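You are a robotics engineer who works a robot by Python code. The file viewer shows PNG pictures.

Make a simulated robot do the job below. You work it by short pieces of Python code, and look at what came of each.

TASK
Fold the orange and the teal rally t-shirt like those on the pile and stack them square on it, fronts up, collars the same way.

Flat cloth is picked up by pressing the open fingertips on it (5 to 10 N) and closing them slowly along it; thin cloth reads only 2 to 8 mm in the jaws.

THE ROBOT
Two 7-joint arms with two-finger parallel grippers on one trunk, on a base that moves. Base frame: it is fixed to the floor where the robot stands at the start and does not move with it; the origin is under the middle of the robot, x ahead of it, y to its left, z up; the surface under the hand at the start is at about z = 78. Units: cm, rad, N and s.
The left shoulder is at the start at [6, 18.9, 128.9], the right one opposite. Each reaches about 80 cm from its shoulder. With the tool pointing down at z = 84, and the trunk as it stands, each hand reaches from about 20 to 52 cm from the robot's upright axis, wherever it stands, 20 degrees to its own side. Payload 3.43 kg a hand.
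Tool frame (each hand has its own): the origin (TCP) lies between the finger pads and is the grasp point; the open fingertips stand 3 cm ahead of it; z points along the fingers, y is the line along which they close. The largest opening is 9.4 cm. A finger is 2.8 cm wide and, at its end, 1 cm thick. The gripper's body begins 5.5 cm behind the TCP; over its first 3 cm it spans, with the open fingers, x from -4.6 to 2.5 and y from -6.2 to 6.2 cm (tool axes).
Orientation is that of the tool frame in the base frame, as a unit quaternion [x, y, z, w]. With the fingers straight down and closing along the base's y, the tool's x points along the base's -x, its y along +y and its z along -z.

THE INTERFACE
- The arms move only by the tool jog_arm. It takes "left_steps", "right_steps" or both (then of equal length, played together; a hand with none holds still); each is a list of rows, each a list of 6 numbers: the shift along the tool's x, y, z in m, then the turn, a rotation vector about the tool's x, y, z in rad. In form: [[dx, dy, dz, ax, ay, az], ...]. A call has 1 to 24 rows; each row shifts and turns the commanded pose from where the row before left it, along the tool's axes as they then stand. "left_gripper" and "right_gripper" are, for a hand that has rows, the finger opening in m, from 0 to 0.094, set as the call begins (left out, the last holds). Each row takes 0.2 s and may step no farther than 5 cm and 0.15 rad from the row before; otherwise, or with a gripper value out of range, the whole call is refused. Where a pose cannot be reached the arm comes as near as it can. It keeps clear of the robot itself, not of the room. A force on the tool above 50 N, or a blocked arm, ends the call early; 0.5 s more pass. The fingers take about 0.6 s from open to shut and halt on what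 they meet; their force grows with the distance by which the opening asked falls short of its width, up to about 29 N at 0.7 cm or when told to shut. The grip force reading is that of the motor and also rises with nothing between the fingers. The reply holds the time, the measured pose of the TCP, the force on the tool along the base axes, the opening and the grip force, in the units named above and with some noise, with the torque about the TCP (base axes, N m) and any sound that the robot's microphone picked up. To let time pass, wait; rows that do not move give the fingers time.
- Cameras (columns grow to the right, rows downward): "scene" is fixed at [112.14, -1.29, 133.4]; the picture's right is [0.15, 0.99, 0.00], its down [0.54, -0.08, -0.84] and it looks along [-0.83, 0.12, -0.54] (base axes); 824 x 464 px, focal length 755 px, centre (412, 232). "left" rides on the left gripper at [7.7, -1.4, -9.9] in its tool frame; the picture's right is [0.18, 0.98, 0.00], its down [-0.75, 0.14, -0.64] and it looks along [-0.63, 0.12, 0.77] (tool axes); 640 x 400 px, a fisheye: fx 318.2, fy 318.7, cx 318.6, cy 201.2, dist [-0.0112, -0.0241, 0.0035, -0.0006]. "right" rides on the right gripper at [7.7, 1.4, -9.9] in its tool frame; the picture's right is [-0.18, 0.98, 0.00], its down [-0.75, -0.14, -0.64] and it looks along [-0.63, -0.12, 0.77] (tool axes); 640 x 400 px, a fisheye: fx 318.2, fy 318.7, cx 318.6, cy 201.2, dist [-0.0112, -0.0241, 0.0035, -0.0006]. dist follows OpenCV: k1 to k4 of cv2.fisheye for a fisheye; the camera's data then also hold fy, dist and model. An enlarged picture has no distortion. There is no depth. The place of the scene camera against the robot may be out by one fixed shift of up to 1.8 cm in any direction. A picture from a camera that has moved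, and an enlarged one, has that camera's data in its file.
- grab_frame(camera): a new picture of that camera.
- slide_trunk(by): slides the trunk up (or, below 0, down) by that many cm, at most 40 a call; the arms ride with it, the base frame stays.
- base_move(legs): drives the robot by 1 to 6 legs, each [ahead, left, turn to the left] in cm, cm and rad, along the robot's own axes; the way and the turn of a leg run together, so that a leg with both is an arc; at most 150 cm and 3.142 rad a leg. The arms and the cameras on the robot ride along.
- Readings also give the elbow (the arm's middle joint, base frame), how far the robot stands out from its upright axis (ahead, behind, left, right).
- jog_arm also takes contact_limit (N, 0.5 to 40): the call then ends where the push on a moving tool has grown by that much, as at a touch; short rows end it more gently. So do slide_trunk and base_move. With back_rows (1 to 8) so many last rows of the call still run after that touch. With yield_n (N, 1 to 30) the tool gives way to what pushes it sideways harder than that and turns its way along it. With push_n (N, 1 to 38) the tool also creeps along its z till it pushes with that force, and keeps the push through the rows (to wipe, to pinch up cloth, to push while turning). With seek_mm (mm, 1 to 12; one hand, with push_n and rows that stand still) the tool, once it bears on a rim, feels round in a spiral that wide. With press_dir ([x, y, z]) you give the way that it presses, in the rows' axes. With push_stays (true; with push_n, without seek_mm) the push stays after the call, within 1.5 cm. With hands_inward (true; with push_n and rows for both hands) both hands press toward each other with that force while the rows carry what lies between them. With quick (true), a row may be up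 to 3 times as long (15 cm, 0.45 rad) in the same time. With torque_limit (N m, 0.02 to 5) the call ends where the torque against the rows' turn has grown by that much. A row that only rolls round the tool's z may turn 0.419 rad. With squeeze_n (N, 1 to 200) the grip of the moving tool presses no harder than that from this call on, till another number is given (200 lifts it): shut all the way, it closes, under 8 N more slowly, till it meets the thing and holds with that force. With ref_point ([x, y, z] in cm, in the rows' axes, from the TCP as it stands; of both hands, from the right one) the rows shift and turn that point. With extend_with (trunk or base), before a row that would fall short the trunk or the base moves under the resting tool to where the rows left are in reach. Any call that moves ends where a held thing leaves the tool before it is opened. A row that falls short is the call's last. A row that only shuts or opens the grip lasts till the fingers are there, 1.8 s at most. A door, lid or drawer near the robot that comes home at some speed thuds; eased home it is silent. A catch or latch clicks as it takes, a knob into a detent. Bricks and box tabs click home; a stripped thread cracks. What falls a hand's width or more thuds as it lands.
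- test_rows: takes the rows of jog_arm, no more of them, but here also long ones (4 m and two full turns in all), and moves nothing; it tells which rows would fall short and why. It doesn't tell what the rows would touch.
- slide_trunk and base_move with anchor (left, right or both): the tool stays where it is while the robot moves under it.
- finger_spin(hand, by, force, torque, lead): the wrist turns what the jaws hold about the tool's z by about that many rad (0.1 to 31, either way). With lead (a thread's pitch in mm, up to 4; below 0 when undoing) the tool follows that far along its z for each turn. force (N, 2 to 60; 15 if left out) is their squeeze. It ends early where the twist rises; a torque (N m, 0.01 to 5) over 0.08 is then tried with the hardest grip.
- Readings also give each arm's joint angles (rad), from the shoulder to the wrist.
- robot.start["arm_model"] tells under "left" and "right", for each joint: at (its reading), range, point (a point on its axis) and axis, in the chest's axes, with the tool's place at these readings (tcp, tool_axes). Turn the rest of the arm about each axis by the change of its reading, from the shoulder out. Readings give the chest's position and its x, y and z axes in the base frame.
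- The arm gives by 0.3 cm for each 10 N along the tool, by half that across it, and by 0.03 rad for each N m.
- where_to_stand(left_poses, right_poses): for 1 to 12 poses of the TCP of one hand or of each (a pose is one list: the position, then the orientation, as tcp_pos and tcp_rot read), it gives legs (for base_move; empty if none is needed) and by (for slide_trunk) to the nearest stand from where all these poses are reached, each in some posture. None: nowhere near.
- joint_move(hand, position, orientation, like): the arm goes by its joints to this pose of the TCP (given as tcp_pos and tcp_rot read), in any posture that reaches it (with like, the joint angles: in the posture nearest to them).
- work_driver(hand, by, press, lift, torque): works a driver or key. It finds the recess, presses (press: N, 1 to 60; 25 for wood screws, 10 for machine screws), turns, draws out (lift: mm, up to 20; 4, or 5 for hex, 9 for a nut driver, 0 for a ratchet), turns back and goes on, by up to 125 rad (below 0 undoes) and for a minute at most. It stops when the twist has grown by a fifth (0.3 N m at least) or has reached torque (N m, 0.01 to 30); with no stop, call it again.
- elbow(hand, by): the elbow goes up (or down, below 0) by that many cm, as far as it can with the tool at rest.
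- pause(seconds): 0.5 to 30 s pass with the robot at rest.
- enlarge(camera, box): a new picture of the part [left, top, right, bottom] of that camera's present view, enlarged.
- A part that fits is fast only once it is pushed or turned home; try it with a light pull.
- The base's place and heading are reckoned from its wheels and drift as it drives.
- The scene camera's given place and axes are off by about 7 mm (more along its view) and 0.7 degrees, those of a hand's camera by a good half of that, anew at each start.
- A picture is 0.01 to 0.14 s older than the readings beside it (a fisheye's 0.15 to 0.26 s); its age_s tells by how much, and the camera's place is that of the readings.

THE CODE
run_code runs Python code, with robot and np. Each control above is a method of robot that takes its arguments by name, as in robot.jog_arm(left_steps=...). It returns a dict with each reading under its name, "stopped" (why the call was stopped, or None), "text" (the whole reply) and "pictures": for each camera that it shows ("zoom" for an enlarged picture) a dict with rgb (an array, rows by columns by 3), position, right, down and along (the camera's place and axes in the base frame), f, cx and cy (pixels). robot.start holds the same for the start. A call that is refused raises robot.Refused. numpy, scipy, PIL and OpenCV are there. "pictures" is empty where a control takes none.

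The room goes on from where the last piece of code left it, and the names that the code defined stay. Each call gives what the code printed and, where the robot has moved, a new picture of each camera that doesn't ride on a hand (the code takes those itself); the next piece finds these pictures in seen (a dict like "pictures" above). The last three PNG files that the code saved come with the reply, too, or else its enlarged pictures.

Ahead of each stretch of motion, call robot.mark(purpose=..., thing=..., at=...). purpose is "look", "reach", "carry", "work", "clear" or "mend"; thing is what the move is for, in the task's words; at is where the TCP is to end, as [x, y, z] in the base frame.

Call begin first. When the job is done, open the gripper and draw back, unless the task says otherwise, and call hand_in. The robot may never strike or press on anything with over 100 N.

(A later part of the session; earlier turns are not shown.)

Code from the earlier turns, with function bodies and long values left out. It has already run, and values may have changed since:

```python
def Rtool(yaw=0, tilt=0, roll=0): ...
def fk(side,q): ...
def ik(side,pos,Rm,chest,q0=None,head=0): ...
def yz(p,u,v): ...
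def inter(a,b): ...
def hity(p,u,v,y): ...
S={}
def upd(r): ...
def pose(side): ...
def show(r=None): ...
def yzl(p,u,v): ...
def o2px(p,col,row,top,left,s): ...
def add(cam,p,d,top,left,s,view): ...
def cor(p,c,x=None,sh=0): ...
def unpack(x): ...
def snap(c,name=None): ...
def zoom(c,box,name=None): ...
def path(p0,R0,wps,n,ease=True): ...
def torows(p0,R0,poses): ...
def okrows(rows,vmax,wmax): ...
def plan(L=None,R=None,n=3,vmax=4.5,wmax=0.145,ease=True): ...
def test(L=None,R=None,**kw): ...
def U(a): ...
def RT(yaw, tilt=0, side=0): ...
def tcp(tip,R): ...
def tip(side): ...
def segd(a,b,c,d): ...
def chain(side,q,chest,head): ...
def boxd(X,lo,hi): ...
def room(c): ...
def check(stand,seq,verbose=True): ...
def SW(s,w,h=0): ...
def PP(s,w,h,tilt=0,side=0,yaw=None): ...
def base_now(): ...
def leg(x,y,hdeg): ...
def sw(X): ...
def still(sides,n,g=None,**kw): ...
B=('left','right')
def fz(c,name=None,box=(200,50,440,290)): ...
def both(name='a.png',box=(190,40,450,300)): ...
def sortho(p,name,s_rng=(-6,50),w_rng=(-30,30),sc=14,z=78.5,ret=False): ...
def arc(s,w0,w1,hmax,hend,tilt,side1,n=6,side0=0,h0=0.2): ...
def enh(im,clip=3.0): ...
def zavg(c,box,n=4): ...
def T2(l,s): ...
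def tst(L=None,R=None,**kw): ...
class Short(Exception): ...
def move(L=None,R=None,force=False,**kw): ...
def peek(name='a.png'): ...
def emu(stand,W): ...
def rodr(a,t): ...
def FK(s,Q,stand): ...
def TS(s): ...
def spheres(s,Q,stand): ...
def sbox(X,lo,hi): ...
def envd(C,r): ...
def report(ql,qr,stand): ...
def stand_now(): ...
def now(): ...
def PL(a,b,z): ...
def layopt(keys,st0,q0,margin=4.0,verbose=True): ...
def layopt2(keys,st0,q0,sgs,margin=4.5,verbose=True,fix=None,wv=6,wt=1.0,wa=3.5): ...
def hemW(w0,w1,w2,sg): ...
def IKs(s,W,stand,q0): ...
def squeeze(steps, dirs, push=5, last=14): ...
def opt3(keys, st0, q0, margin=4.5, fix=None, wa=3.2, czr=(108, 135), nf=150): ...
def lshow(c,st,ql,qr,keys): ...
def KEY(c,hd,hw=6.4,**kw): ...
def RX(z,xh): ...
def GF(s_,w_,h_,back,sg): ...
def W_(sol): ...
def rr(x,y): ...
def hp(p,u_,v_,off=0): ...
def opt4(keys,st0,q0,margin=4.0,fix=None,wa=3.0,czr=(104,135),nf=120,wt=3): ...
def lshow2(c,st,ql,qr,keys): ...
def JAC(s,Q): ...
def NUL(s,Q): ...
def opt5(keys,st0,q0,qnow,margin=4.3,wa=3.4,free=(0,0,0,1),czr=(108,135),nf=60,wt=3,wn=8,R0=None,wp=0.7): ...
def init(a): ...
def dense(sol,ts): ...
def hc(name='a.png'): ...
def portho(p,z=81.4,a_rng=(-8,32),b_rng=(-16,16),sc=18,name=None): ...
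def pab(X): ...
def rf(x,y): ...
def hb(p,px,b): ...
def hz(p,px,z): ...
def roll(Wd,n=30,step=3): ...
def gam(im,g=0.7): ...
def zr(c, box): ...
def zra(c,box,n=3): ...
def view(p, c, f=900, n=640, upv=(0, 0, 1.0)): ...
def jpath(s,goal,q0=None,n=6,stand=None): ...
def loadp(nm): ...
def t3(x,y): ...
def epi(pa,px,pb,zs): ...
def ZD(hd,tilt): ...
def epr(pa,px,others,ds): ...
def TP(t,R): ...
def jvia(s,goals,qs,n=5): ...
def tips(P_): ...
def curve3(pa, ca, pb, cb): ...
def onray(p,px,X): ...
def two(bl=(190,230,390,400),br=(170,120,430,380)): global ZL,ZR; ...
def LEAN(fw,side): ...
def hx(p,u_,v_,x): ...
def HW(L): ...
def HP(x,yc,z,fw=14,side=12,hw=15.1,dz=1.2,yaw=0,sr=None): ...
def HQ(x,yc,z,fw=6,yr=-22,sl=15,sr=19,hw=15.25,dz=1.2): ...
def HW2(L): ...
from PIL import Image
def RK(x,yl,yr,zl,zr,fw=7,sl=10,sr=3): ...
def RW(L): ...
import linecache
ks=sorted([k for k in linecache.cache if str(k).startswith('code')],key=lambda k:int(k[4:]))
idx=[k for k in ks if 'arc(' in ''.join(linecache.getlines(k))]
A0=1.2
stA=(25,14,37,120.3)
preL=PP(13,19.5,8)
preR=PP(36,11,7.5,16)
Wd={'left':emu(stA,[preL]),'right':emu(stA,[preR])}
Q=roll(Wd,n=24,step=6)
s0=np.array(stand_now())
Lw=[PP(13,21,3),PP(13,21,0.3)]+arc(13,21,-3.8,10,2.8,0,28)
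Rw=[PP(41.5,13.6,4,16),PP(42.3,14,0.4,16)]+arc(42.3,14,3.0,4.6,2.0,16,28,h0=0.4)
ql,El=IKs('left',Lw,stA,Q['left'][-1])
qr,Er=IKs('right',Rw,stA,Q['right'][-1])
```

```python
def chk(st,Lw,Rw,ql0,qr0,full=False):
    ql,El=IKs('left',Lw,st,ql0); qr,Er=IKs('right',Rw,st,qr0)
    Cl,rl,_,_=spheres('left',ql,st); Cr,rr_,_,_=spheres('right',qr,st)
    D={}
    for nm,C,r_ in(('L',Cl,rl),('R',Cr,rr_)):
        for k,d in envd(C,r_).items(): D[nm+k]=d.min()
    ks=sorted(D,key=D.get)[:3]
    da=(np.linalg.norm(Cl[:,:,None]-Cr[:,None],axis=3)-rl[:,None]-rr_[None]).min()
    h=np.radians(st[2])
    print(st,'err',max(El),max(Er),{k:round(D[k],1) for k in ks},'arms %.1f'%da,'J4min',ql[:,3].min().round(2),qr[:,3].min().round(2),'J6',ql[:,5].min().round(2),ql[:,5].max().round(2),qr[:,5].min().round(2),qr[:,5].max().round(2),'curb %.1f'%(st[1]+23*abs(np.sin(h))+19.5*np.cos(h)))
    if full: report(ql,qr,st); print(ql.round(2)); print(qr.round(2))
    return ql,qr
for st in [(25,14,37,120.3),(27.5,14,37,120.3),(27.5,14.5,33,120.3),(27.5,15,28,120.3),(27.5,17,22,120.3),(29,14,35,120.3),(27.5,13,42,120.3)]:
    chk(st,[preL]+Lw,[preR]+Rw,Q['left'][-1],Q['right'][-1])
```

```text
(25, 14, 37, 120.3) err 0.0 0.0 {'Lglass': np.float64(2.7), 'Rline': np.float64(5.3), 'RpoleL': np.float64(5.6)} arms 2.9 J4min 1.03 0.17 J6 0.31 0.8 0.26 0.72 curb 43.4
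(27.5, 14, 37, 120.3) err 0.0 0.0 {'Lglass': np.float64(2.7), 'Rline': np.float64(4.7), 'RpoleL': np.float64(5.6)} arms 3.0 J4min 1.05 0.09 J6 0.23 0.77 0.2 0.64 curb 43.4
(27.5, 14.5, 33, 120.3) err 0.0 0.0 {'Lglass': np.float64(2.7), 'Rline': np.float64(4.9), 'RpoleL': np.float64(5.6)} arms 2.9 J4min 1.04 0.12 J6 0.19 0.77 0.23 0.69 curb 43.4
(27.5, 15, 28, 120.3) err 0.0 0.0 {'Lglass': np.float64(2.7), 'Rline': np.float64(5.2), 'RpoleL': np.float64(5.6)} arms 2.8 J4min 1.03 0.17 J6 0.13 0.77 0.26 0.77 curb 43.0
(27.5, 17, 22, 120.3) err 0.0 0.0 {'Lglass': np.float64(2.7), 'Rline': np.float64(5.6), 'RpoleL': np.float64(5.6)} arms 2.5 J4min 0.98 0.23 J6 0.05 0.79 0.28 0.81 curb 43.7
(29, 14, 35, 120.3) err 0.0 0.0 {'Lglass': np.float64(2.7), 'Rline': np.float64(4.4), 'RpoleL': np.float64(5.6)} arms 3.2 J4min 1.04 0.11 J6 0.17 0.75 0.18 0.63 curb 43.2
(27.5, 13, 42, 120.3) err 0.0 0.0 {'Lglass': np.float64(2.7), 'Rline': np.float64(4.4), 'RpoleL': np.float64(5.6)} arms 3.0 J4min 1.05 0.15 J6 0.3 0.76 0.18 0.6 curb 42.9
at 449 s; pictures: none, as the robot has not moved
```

```python
print(tst(Wd['left'],Wd['right']))
robot.mark(purpose='reach',thing='teal rally t-shirt, left sleeve and hem corner',at=[float(x) for x in preL[0]])
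move(Wd['left'],Wd['right'],gl=2.7,gr=2.9,vmax=3.5,quiet=True)
r=upd(robot.base_move(legs=[leg(25,13.8,37)])); print(r['stopped']); show()
print(sw(tip('left')),tip('left')[2],sw(tip('right')),tip('right')[2])
P=hc('b.png')
a=sortho(P['left'],None,s_rng=(0,26),w_rng=(6,30),sc=22,z=78.8,ret=True)
b=sortho(P['right'],None,s_rng=(24,50),w_rng=(0,24),sc=22,z=78.7,ret=True)
Image.fromarray(np.hstack([a,b])).save('a.png')
```

```text
(True, 'every row is in reach')
None
left [55.87 45.92 89.16] z [-0.01  0.   -1.  ] y [-0.03  1.    0.  ] F [-0.1, -0.3, 0.4] gap 2.7 g 0.0 elb [43.4, 41.41, 134.09] q [-0.32  0.7   0.59  1.48 -0.01  0.38 -0.3 ]
right [78.32 38.   88.57] z [ 0.27  0.01 -0.96] y [-0.03  1.    0.  ] F [-0.4, 0.3, -0.2] gap 2.91 g 0.1 elb [59.81, 23.3, 128.19] q [-0.19  0.83  0.72  0.93 -0.43  0.5   1.18]
base [25.28, 14.5, 0.654] chest [25.39, 14.12, 120.28] t 455.7
[13.  19.4] 86.1600779837014 [36.1 11. ] 85.6827754750277
at 456 s; pictures: scene, b.png, a.png
```

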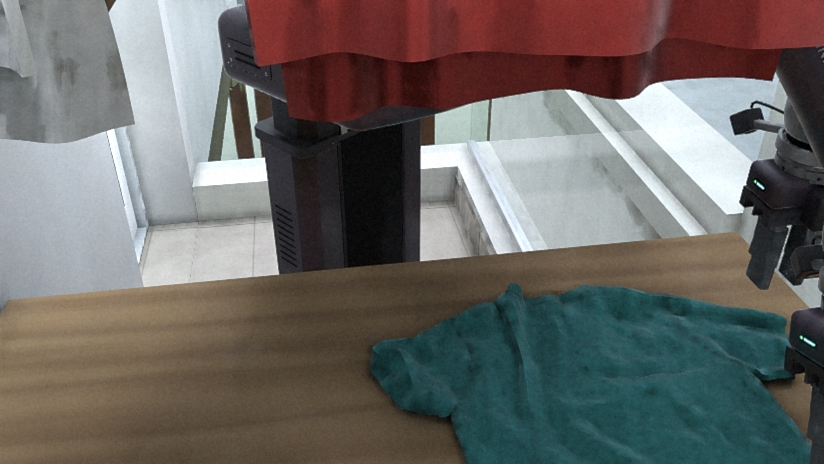

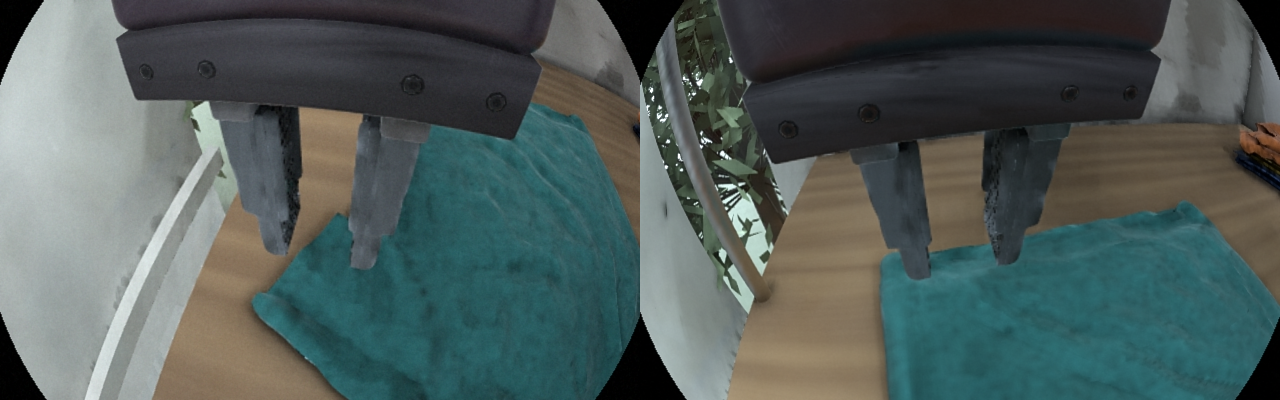

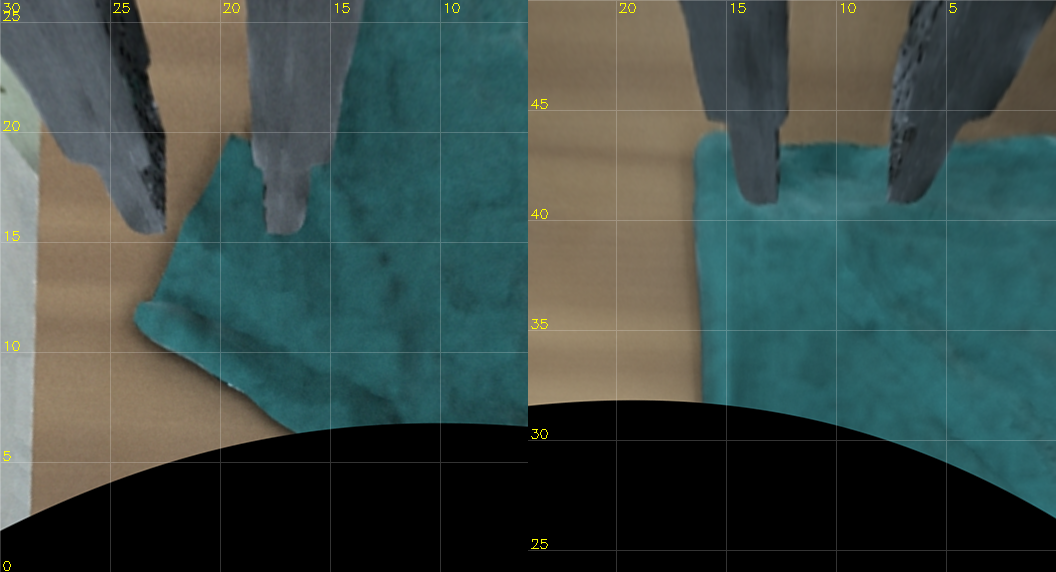

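```python
Zs=zavg('scene',[340,200,824,464]); 
a=sortho(Zs,None,s_rng=(-5,47),w_rng=(-27,27),sc=13,z=78.8,ret=True)
b=sortho(P['left'],None,s_rng=(-5,47),w_rng=(-27,27),sc=13,z=78.8,ret=True)
Image.fromarray(np.hstack([a,b])).save('a.png')
sortho(P['right'],'b.png',s_rng=(26,48),w_rng=(-20,20),sc=22,z=78.8)
z=zavg('scene',[470,265,650,365]); Image.fromarray(enh(gam(z['rgb']),2)).save('c.png')
```

```text
at 456 s; pictures: a.png, b.png, c.png
```

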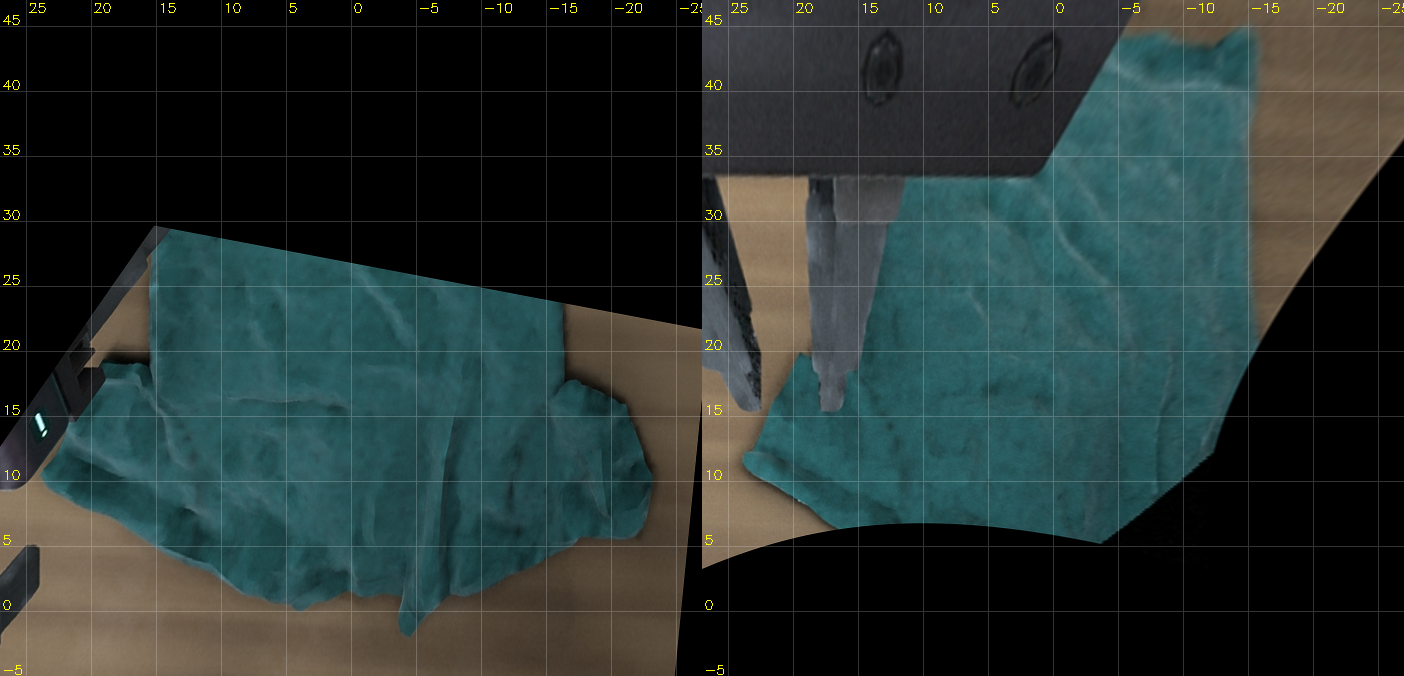

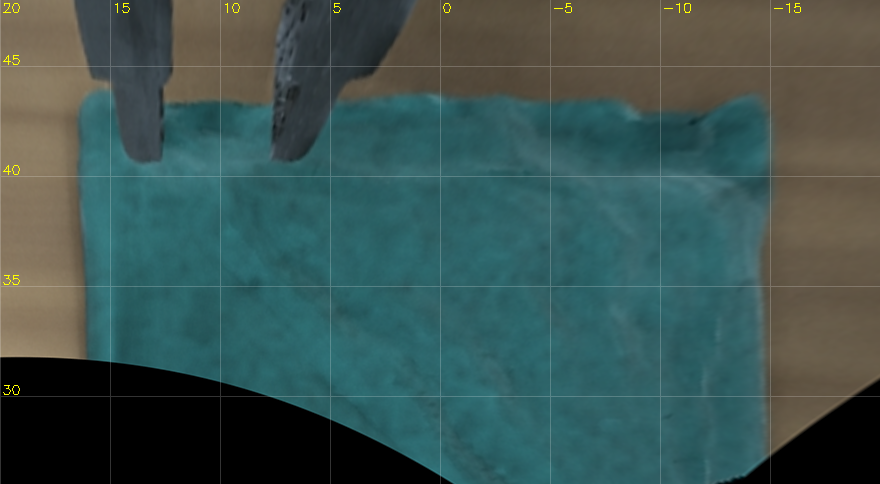

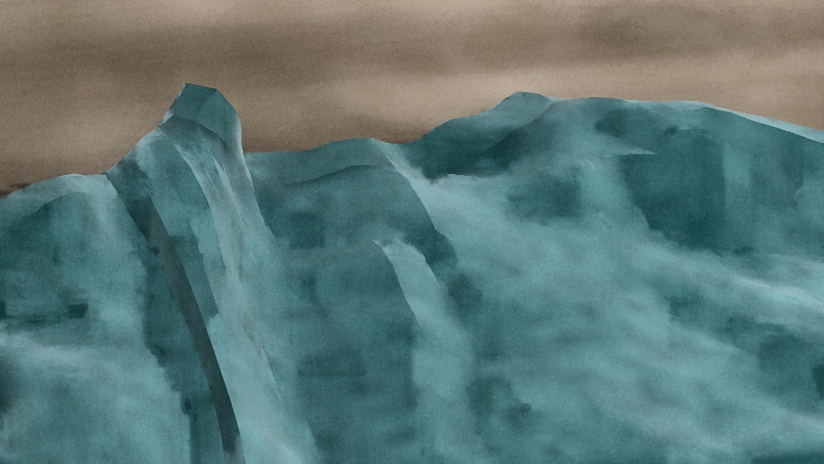

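```python
Lw=[PP(13.5,20.3,4),PP(13.6,20.5,1.0)]; Rw=[PP(40.5,13.6,4.5,16),PP(41.7,14.4,1.3,16)]
Q=roll({'left':Lw,'right':Rw},n=8,step=4)
robot.mark(purpose='reach',thing='teal rally t-shirt, left sleeve and hem corner',at=[float(x) for x in Lw[-1][0]])
move(Lw,Rw,vmax=2.2,quiet=True); print(S['left_ft_force'],S['right_ft_force'])
r=still(B,7,push_n=7); print(r['stopped'],sw(tip('left')),tip('left')[2],S['left_ft_force'],sw(tip('right')),tip('right')[2],S['right_ft_force'])
two((190,130,450,390),(190,130,450,390))
```

```text
left ikerr 0.0 [-0.29  0.94  0.58  1.3   0.    0.32 -0.35]
right ikerr 0.0 [-0.16  1.4   0.35  0.52 -0.32  0.69  1.02]
L glass 3.5 table 12.4 | R poleL 7.2 line 7.4 |  arms 8.1
L glass 3.2 table 8.9 | R poleL 5.4 table 8.8 |  arms 9.4
[-0.1, -0.2, 0.4] [-0.3, 0.2, 0.1]
None [13.6 20.5] 78.37004799481656 [-0.7, -0.3, 8.0] [42.1 14.5] 78.46598375991243 [-0.7, 0.8, 6.1]
at 459 s; pictures: scene, a.png
```

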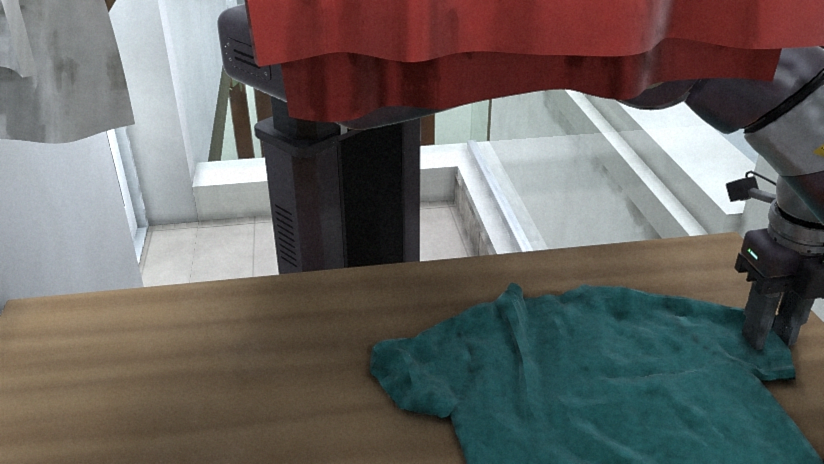

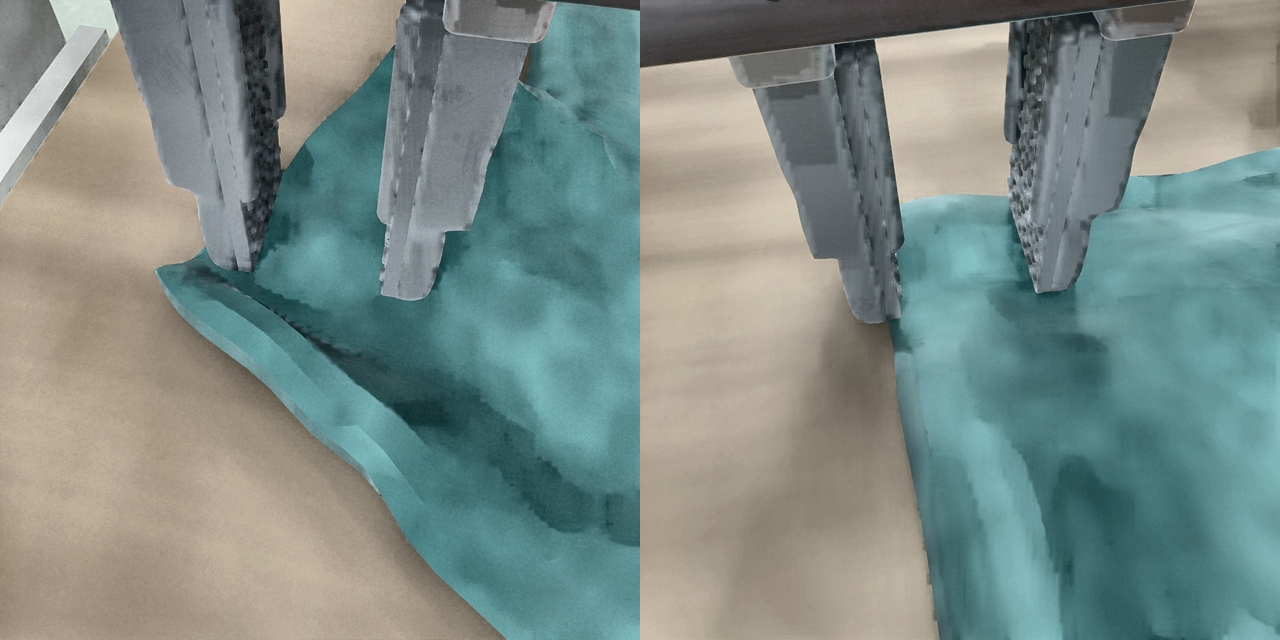

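```python
robot.mark(purpose='work',thing='teal rally t-shirt, pinch the left edge',at=[float(x) for x in pose('left')[0]])
r=still(B,6,g=0,push_n=7,squeeze_n=7.5); show(r); print(sw(tip('left')),tip('left')[2],sw(tip('right')),tip('right')[2])
two((190,130,450,390),(190,130,450,390))
Zs=zavg('scene',[340,200,824,464]); P={c:snap(c) for c in B}
a=sortho(Zs,None,s_rng=(-5,47),w_rng=(-27,27),sc=13,z=78.8,ret=True)
b=sortho(P['left'],None,s_rng=(-5,47),w_rng=(-27,27),sc=13,z=78.8,ret=True)
Image.fromarray(np.hstack([a,b])).save('b.png')
sortho(P['right'],'c.png',s_rng=(30,48),w_rng=(-20,20),sc=22,z=78.8)
```

```text
left [56.56 47.09 81.39] z [-0.  0. -1.] y [-0.02  1.    0.  ] F [-0.8, -0.1, 6.0] gap 0.23 g 9.0 elb [45.51, 42.91, 126.99] q [-0.29  0.95  0.58  1.29 -0.    0.31 -0.34]
right [84.33 41.66 81.36] z [ 0.28  0.01 -0.96] y [-0.02  1.   -0.  ] F [-1.5, 0.2, 8.7] gap 0.26 g 15.9 elb [62.58, 24.8, 116.11] q [-0.15  1.45  0.32  0.49 -0.31  0.7   1.01]
base [25.28, 14.5, 0.654] chest [25.31, 14.08, 120.29] t 462.6
[13.7 20.5] 78.39000599939406 [42.2 14.5] 78.47927971418943
at 463 s; pictures: scene, a.png, b.png, c.png
```

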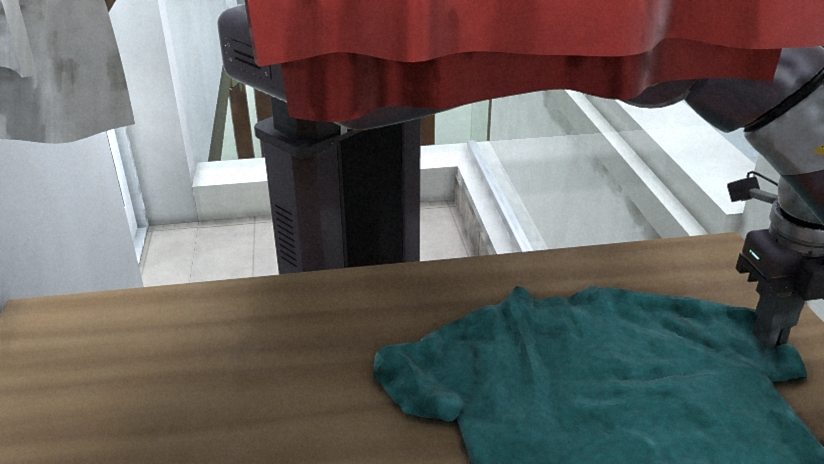

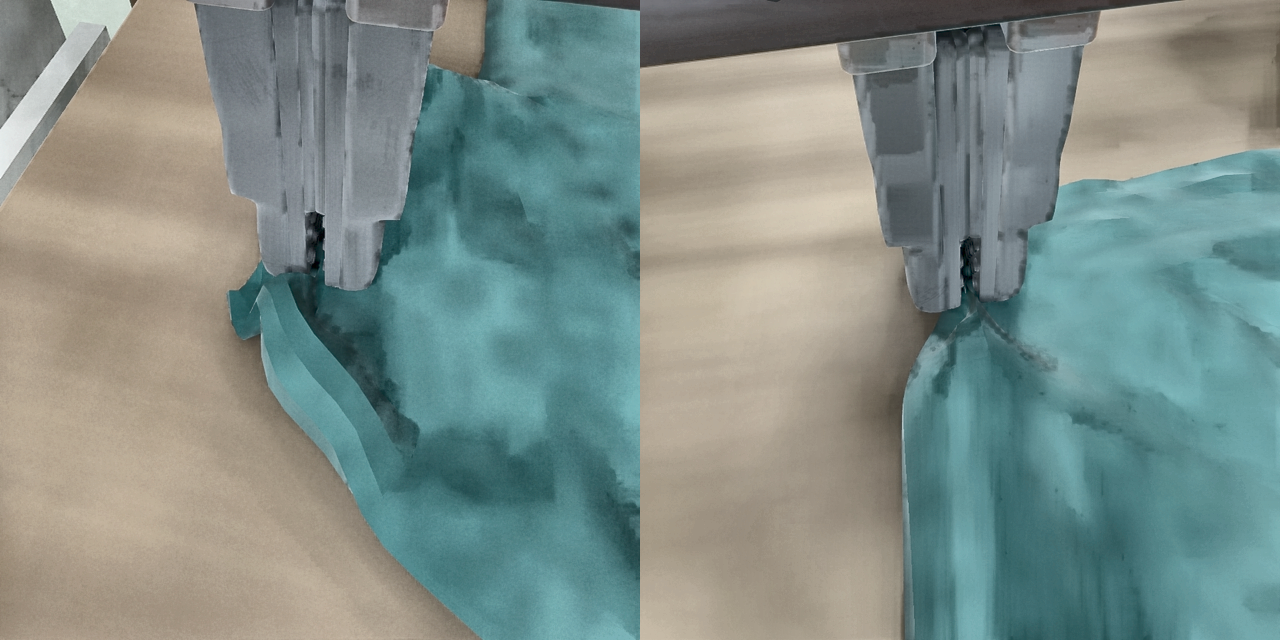

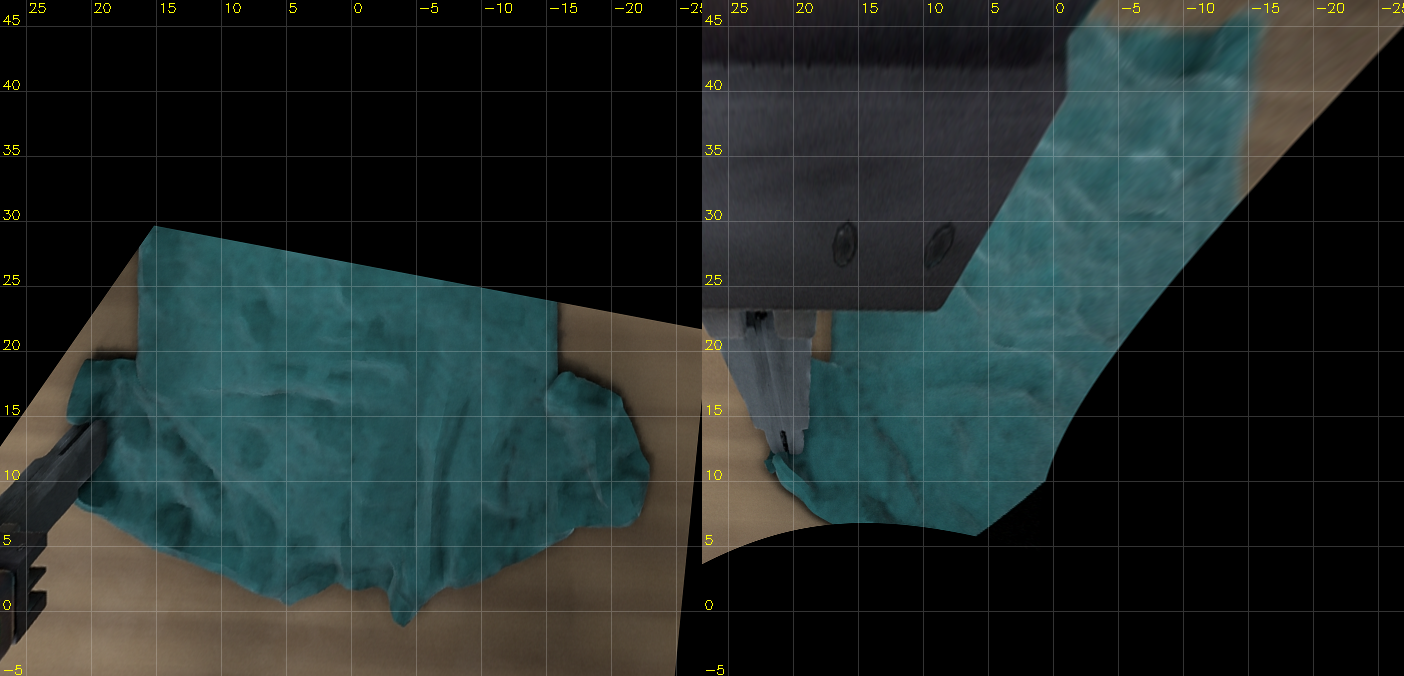

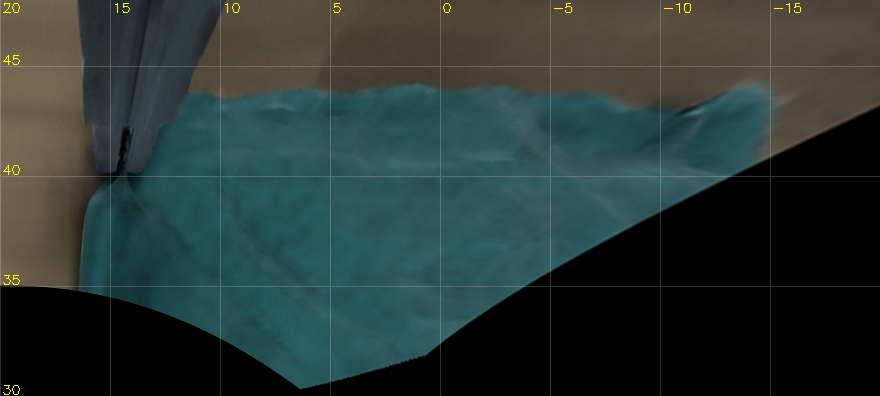

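```python
Lw=arc(13.7,20.5,-2.1,9.3,3.0,0,28); Rw=arc(42.3,14.5,3.8,4.3,2.1,16,27,h0=0.5)
Q=roll({'left':Lw,'right':Rw},n=24,step=4); print(tst(Lw,Rw,vmax=2.5,wmax=0.07))
print(np.array(Q['right'])[:,3].round(2))
```

```text
left ikerr 0.0 [-1.11  0.97  0.68  1.05 -0.63  0.78  1.01]
right ikerr 0.0 [ 0.21  0.82  1.39  0.27  0.96  0.35 -0.37]
L glass 5.4 table 13.0 | R poleL 6.2 line 8.0 |  arms 9.8
L glass 10.5 table 15.8 | R line 6.3 poleL 9.0 |  arms 9.4
L glass 16.6 table 16.9 | R line 5.3 shelf 10.7 |  arms 7.7
L table 15.9 glass 17.3 | R line 5.8 shelf 10.7 |  arms 5.8
L table 13.1 glass 17.3 | R line 7.4 table 9.4 |  arms 3.9
L table 7.9 glass 17.3 | R table 6.8 line 9.5 |  arms 4.0
(True, 'every row is in reach')
[0.5  0.53 0.56 0.59 0.63 0.67 0.71 0.74 0.78 0.82 0.85 0.87 0.88 0.85
 0.8  0.73 0.66 0.59 0.52 0.45 0.39 0.35 0.31 0.27]
at 463 s; pictures: scene
```

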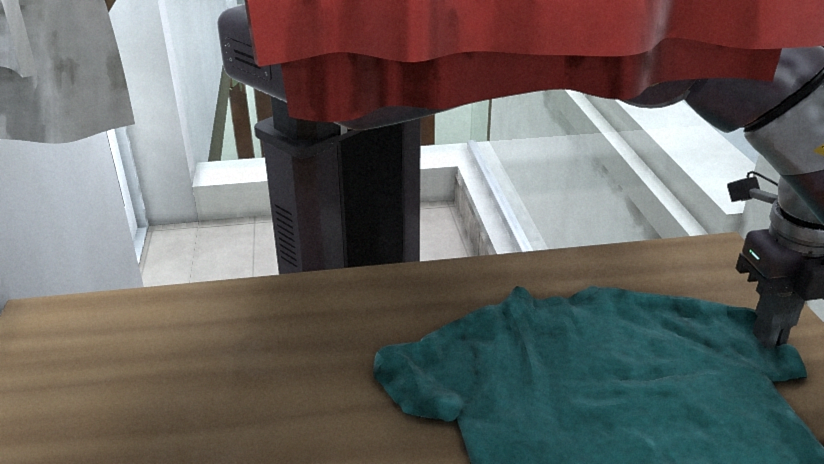

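```python
robot.mark(purpose='work',thing='teal rally t-shirt, fold the left side in',at=[float(x) for x in Lw[-1][0]])
r=move(Lw,Rw,vmax=2.5,wmax=0.07,squeeze_n=14)
def look3(z=79.0,wr=(-22,20),sr=(-5,47),sc=13):
    global Zs,P
    Zs=zavg('scene',[340,200,824,464]); P=hc('b.png')
    Image.fromarray(np.hstack([sortho(p_,None,s_rng=sr,w_rng=wr,sc=sc,z=z,ret=True) for p_ in (Zs,P['left'],P['right'])])).save('a.png')
look3()
```

```text
left [56.99 23.06 83.65] z [-0.01  0.46 -0.89] y [-0.02  0.89  0.46] F [0.1, -0.4, 0.5] gap 0.21 g 14.7 elb [43.99, 20.01, 125.37] q [-1.11  0.95  0.69  1.07 -0.63  0.78  1.01]
right [84.54 29.62 82.47] z [ 0.27  0.44 -0.86] y [-0.02  0.89  0.45] F [-0.6, 0.5, -0.1] gap 0.23 g 15.0 elb [61.69, 12.39, 120.1] q [ 0.21  0.79  1.38  0.33  1.02  0.34 -0.43]
base [25.28, 14.5, 0.654] chest [25.42, 13.99, 120.28] t 467.3
err {'left': (array([-0.08, -0.02, -0.2 ]), 0.007), 'right': (array([-0.17, -0.04, -0.4 ]), 0.001)}
at 467 s; pictures: scene, b.png, a.png
```

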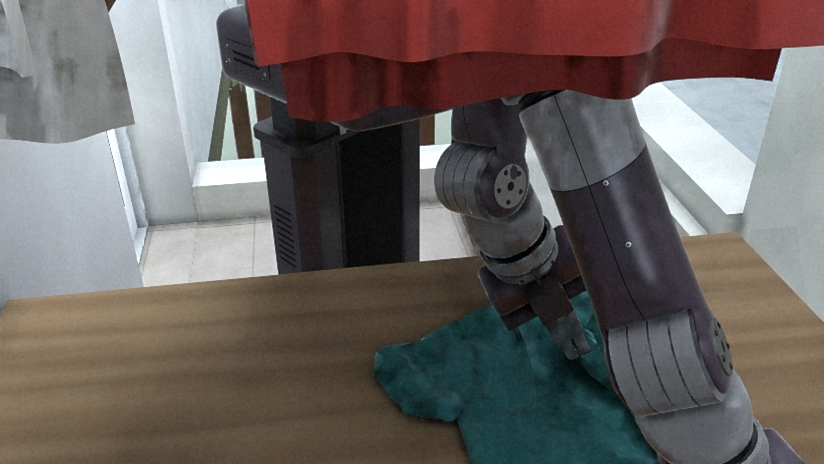

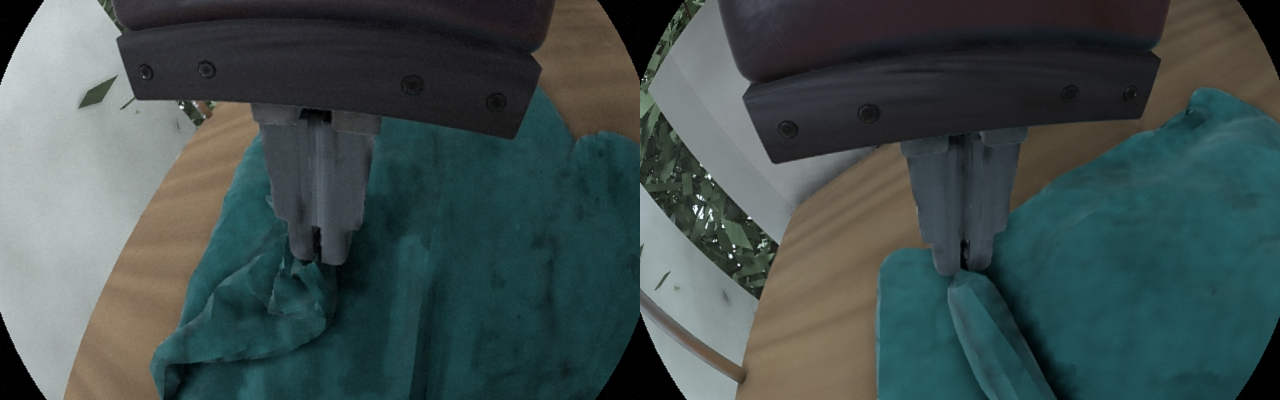

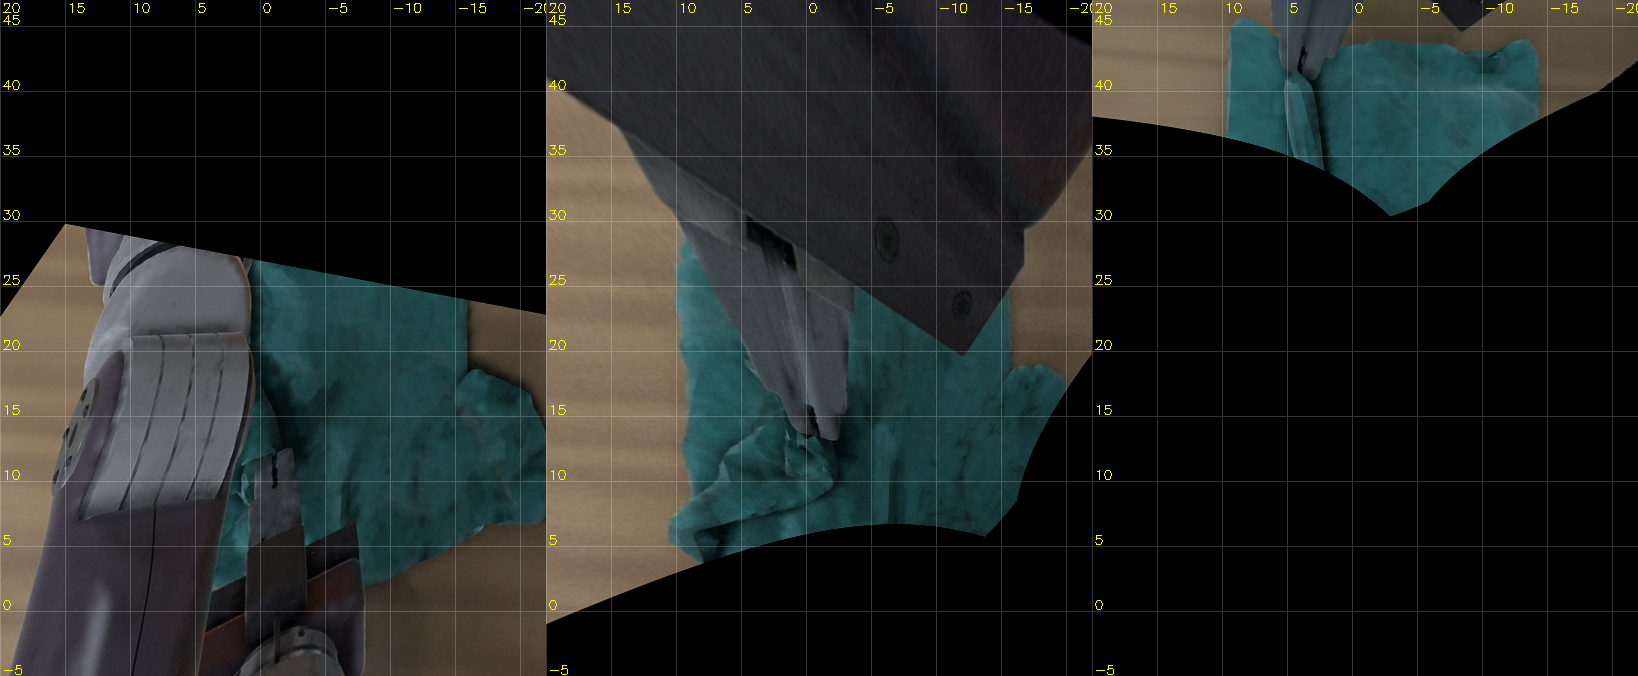

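```python
two((130,160,370,400),(200,170,430,400))
print(sw(tip('left')),tip('left')[2],sw(tip('right')),tip('right')[2])
z=zavg('scene',[500,265,680,420]); Image.fromarray(enh(gam(z['rgb']),2)).save('c.png')
```

```text
[13.6 -2.1] 80.99274058483275 [42.1  3.8] 79.89935020803189
at 467 s; pictures: a.png, c.png
```

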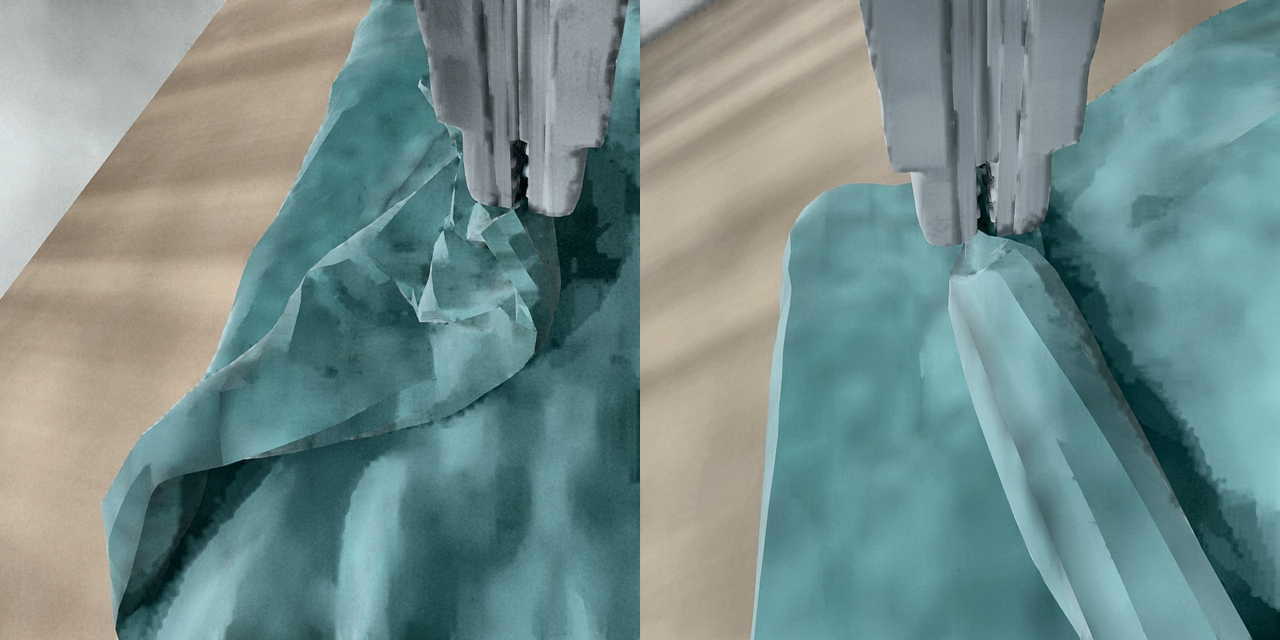

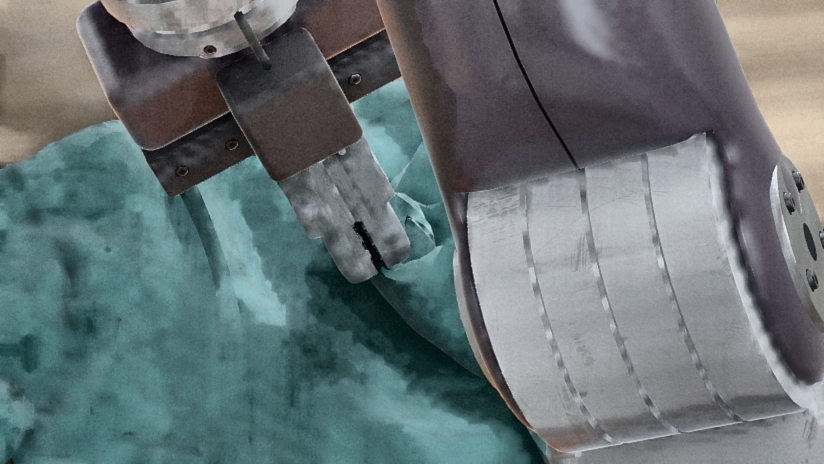

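```python
Lw=[PP(13.7,-2.6,3.5,0,27),PP(13.7,-4.8,3.7,0,22),PP(13,-7,6.5,0,12),PP(11,-7.5,10,0,3)]
Rw=[PP(42.3,3.4,2.8,16,26),PP(42.2,1.3,3.0,16,20),PP(41,-1,6,17,11),PP(38,-3,9,19,2)]
Q=roll({'left':Lw,'right':Rw},n=16,step=4); print(tst(Lw,Rw,vmax=2.0))
```

```text
left ikerr 0.0 [-1.04  0.56  0.74  1.42 -0.11  0.44  0.51]
right ikerr 0.0 [ 0.08  0.39  1.24  0.99 -0.58  0.26  1.1 ]
L table 9.4 glass 17.4 | R line 7.5 table 8.3 |  arms 4.4
L table 11.7 glass 17.4 | R line 5.7 shelf 10.6 |  arms 4.8
L table 14.6 glass 17.4 | R line 5.2 shelf 10.6 |  arms 5.4
L glass 17.4 table 17.7 | R line 6.8 shelf 10.6 |  arms 5.9
(False, "left hand would fall short: row 10 (row 10: the arm would meet the robot's body; short by 0.7 cm and 0.017 rad; the last pose is in reach with the trunk moved by 5.0 cm; with extend_with the robot looks for a place from which the rows are in reach)")
at 467 s; pictures: scene
```

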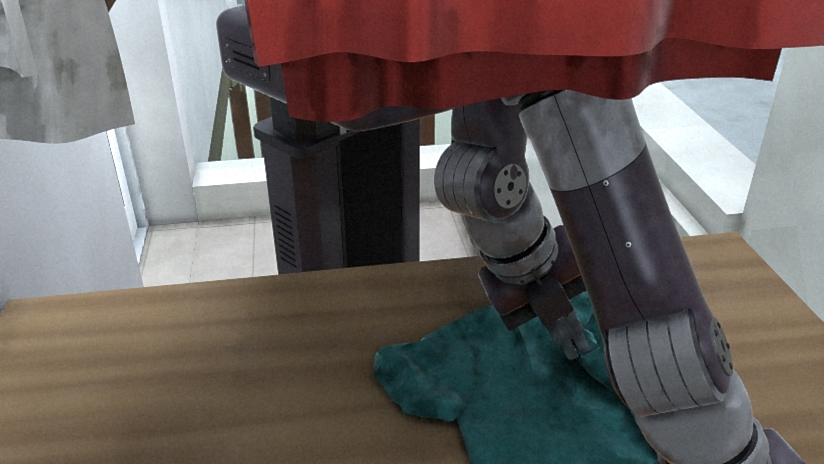

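```python
Lw=[PP(13.7,-2.6,3.5,0,27),PP(13.7,-4.6,3.7,0,20),PP(13,-5.5,6.5,0,9),PP(11.5,-5.5,10,0,0)]
Rw=[PP(42.3,3.4,2.8,16,26),PP(42.2,1.3,3.0,16,19),PP(41,-0.3,6,17,9),PP(38.5,-1,9,19,0)]
print(tst(Lw,Rw,vmax=2.0))
LR=[PP(11,-17,6),PP(11,-19.5,0.2)]+arc(11,-19.5,3.5,9.5,3,0,-28)
RR=[PP(40,-11,5,16),PP(41.8,-13,0.4,16)]+arc(41.8,-13,-2.5,4.3,2.1,16,-27)
for st in [(21,15,32,120.3),(21,10,32,120.3),(21,6,32,120.3),(21,10,22,120.3),(21,4,25,120.3),(19,8,28,120.3),(23,3,35,120.3),(20,12,15,120.3)]:
    chk(st,LR,RR,S['left_joint angles'],[-0.1,1,.5,.9,-.3,.5,1]); print('    ',tst(emu(st,LR),emu(st,RR))[1][:170])
```

```text
(True, 'every row is in reach')
(21, 15, 32, 120.3) err 0.0 0.3 {'Rline': np.float64(6.0), 'Rtable': np.float64(6.8), 'Ltable': np.float64(7.9)} arms 3.5 J4min 0.86 0.64 J6 0.49 0.68 0.2 0.94 curb 43.7
     every row is in reach
(21, 10, 32, 120.3) err 0.0 2.6 {'Rshelf': np.float64(5.2), 'Rline': np.float64(6.4), 'Rtable': np.float64(7.2)} arms 4.5 J4min 0.91 0.64 J6 0.45 0.72 0.28 0.94 curb 38.7
     right hand would fall short: row 16, 17, 18 (row 16: joint 6 at its end (1 is at the shoulder); short by 1.3 cm and 0.052 rad; no clear posture reaches the last pose from
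(21, 6, 32, 120.3) err 0.0 4.7 {'Rshelf': np.float64(1.2), 'Rline': np.float64(6.7), 'Rtable': np.float64(7.6)} arms 5.0 J4min 0.91 0.69 J6 0.43 0.77 0.35 0.94 curb 34.7
     right hand would fall short: row 15, 16, 17, 18 (row 15: joint 6 at its end (1 is at the shoulder); short by 1.6 cm and 0.07 rad; no clear posture reaches the last pose f
(21, 10, 22, 120.3) err 0.0 5.1 {'Rshelf': np.float64(3.2), 'Rline': np.float64(7.1), 'Rtable': np.float64(7.7)} arms 3.5 J4min 0.93 0.63 J6 0.38 0.68 0.4 0.94 curb 36.7
     right hand would fall short: row 14, 15, 16, 17 (row 14: joint 6 at its end (1 is at the shoulder); short by 1.6 cm and 0.07 rad; no clear posture reaches the last pose f
(21, 4, 25, 120.3) err 0.0 7.8 {'Rshelf': np.float64(-2.0), 'Rline': np.float64(7.5), 'Rtable': np.float64(7.9)} arms 3.8 J4min 0.93 0.59 J6 0.35 0.76 0.49 0.94 curb 31.4
     right hand would fall short: row 14, 15, 16, 17, 18, 19 (row 14: joint 6 at its end (1 is at the shoulder); short by 0.8 cm and 0.035 rad; no clear posture reaches the la
(19, 8, 28, 120.3) err 0.0 5.7 {'Rshelf': np.float64(2.8), 'Rline': np.float64(7.3), 'Rtable': np.float64(7.8)} arms 3.8 J4min 0.9 0.58 J6 0.46 0.75 0.43 0.94 curb 36.0
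     right hand would fall short: row 14, 15, 16, 17, 18 (row 14: joint 6 at its end (1 is at the shoulder); short by 0.8 cm and 0.035 rad; no clear posture reaches the last p
(23, 3, 35, 120.3) err 0.0 4.8 {'Rshelf': np.float64(-1.0), 'Rline': np.float64(6.3), 'Rtable': np.float64(7.6)} arms 5.4 J4min 0.91 0.72 J6 0.36 0.8 0.33 0.94 curb 32.2
     right hand would fall short: row 15, 16, 17, 18 (row 15: joint 6 at its end (1 is at the shoulder); short by 1.5 cm and 0.052 rad; no clear posture reaches the last pose 
(20, 12, 15, 120.3) err 0.0 6.5 {'Rshelf': np.float64(5.0), 'Rline': np.float64(7.9), 'Rtable': np.float64(7.9)} arms 1.3 J4min 0.92 0.47 J6 0.36 0.66 0.48 0.94 curb 36.8
     right hand would fall short: row 15, 16, 17, 18, 19 (row 15: joint 6 at its end (1 is at the shoulder); short by 1.7 cm and 0.07 rad; no clear posture reaches the last po
at 467 s; pictures: scene
```

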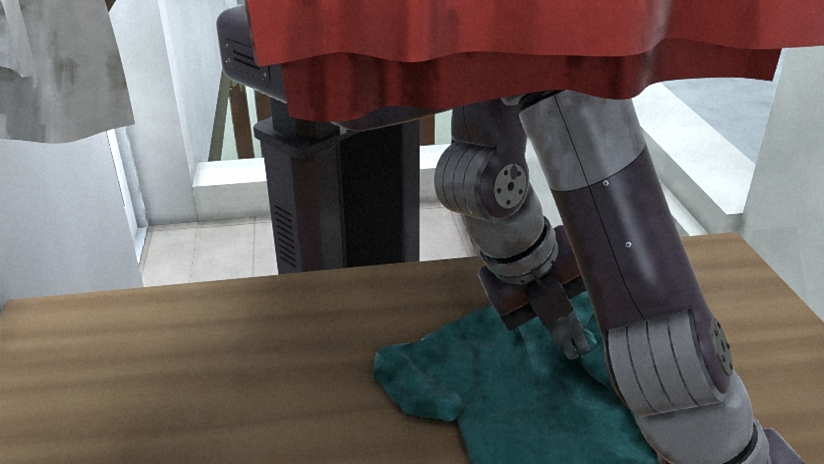

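```python
robot.mark(purpose='clear',thing='teal rally t-shirt, left side',at=[float(x) for x in Lw[-1][0]])
r=move(Lw,Rw,gl=2.8,gr=2.9,vmax=1.7,quiet=True)
look3()
```

```text
at 470 s; pictures: scene, b.png, a.png
```

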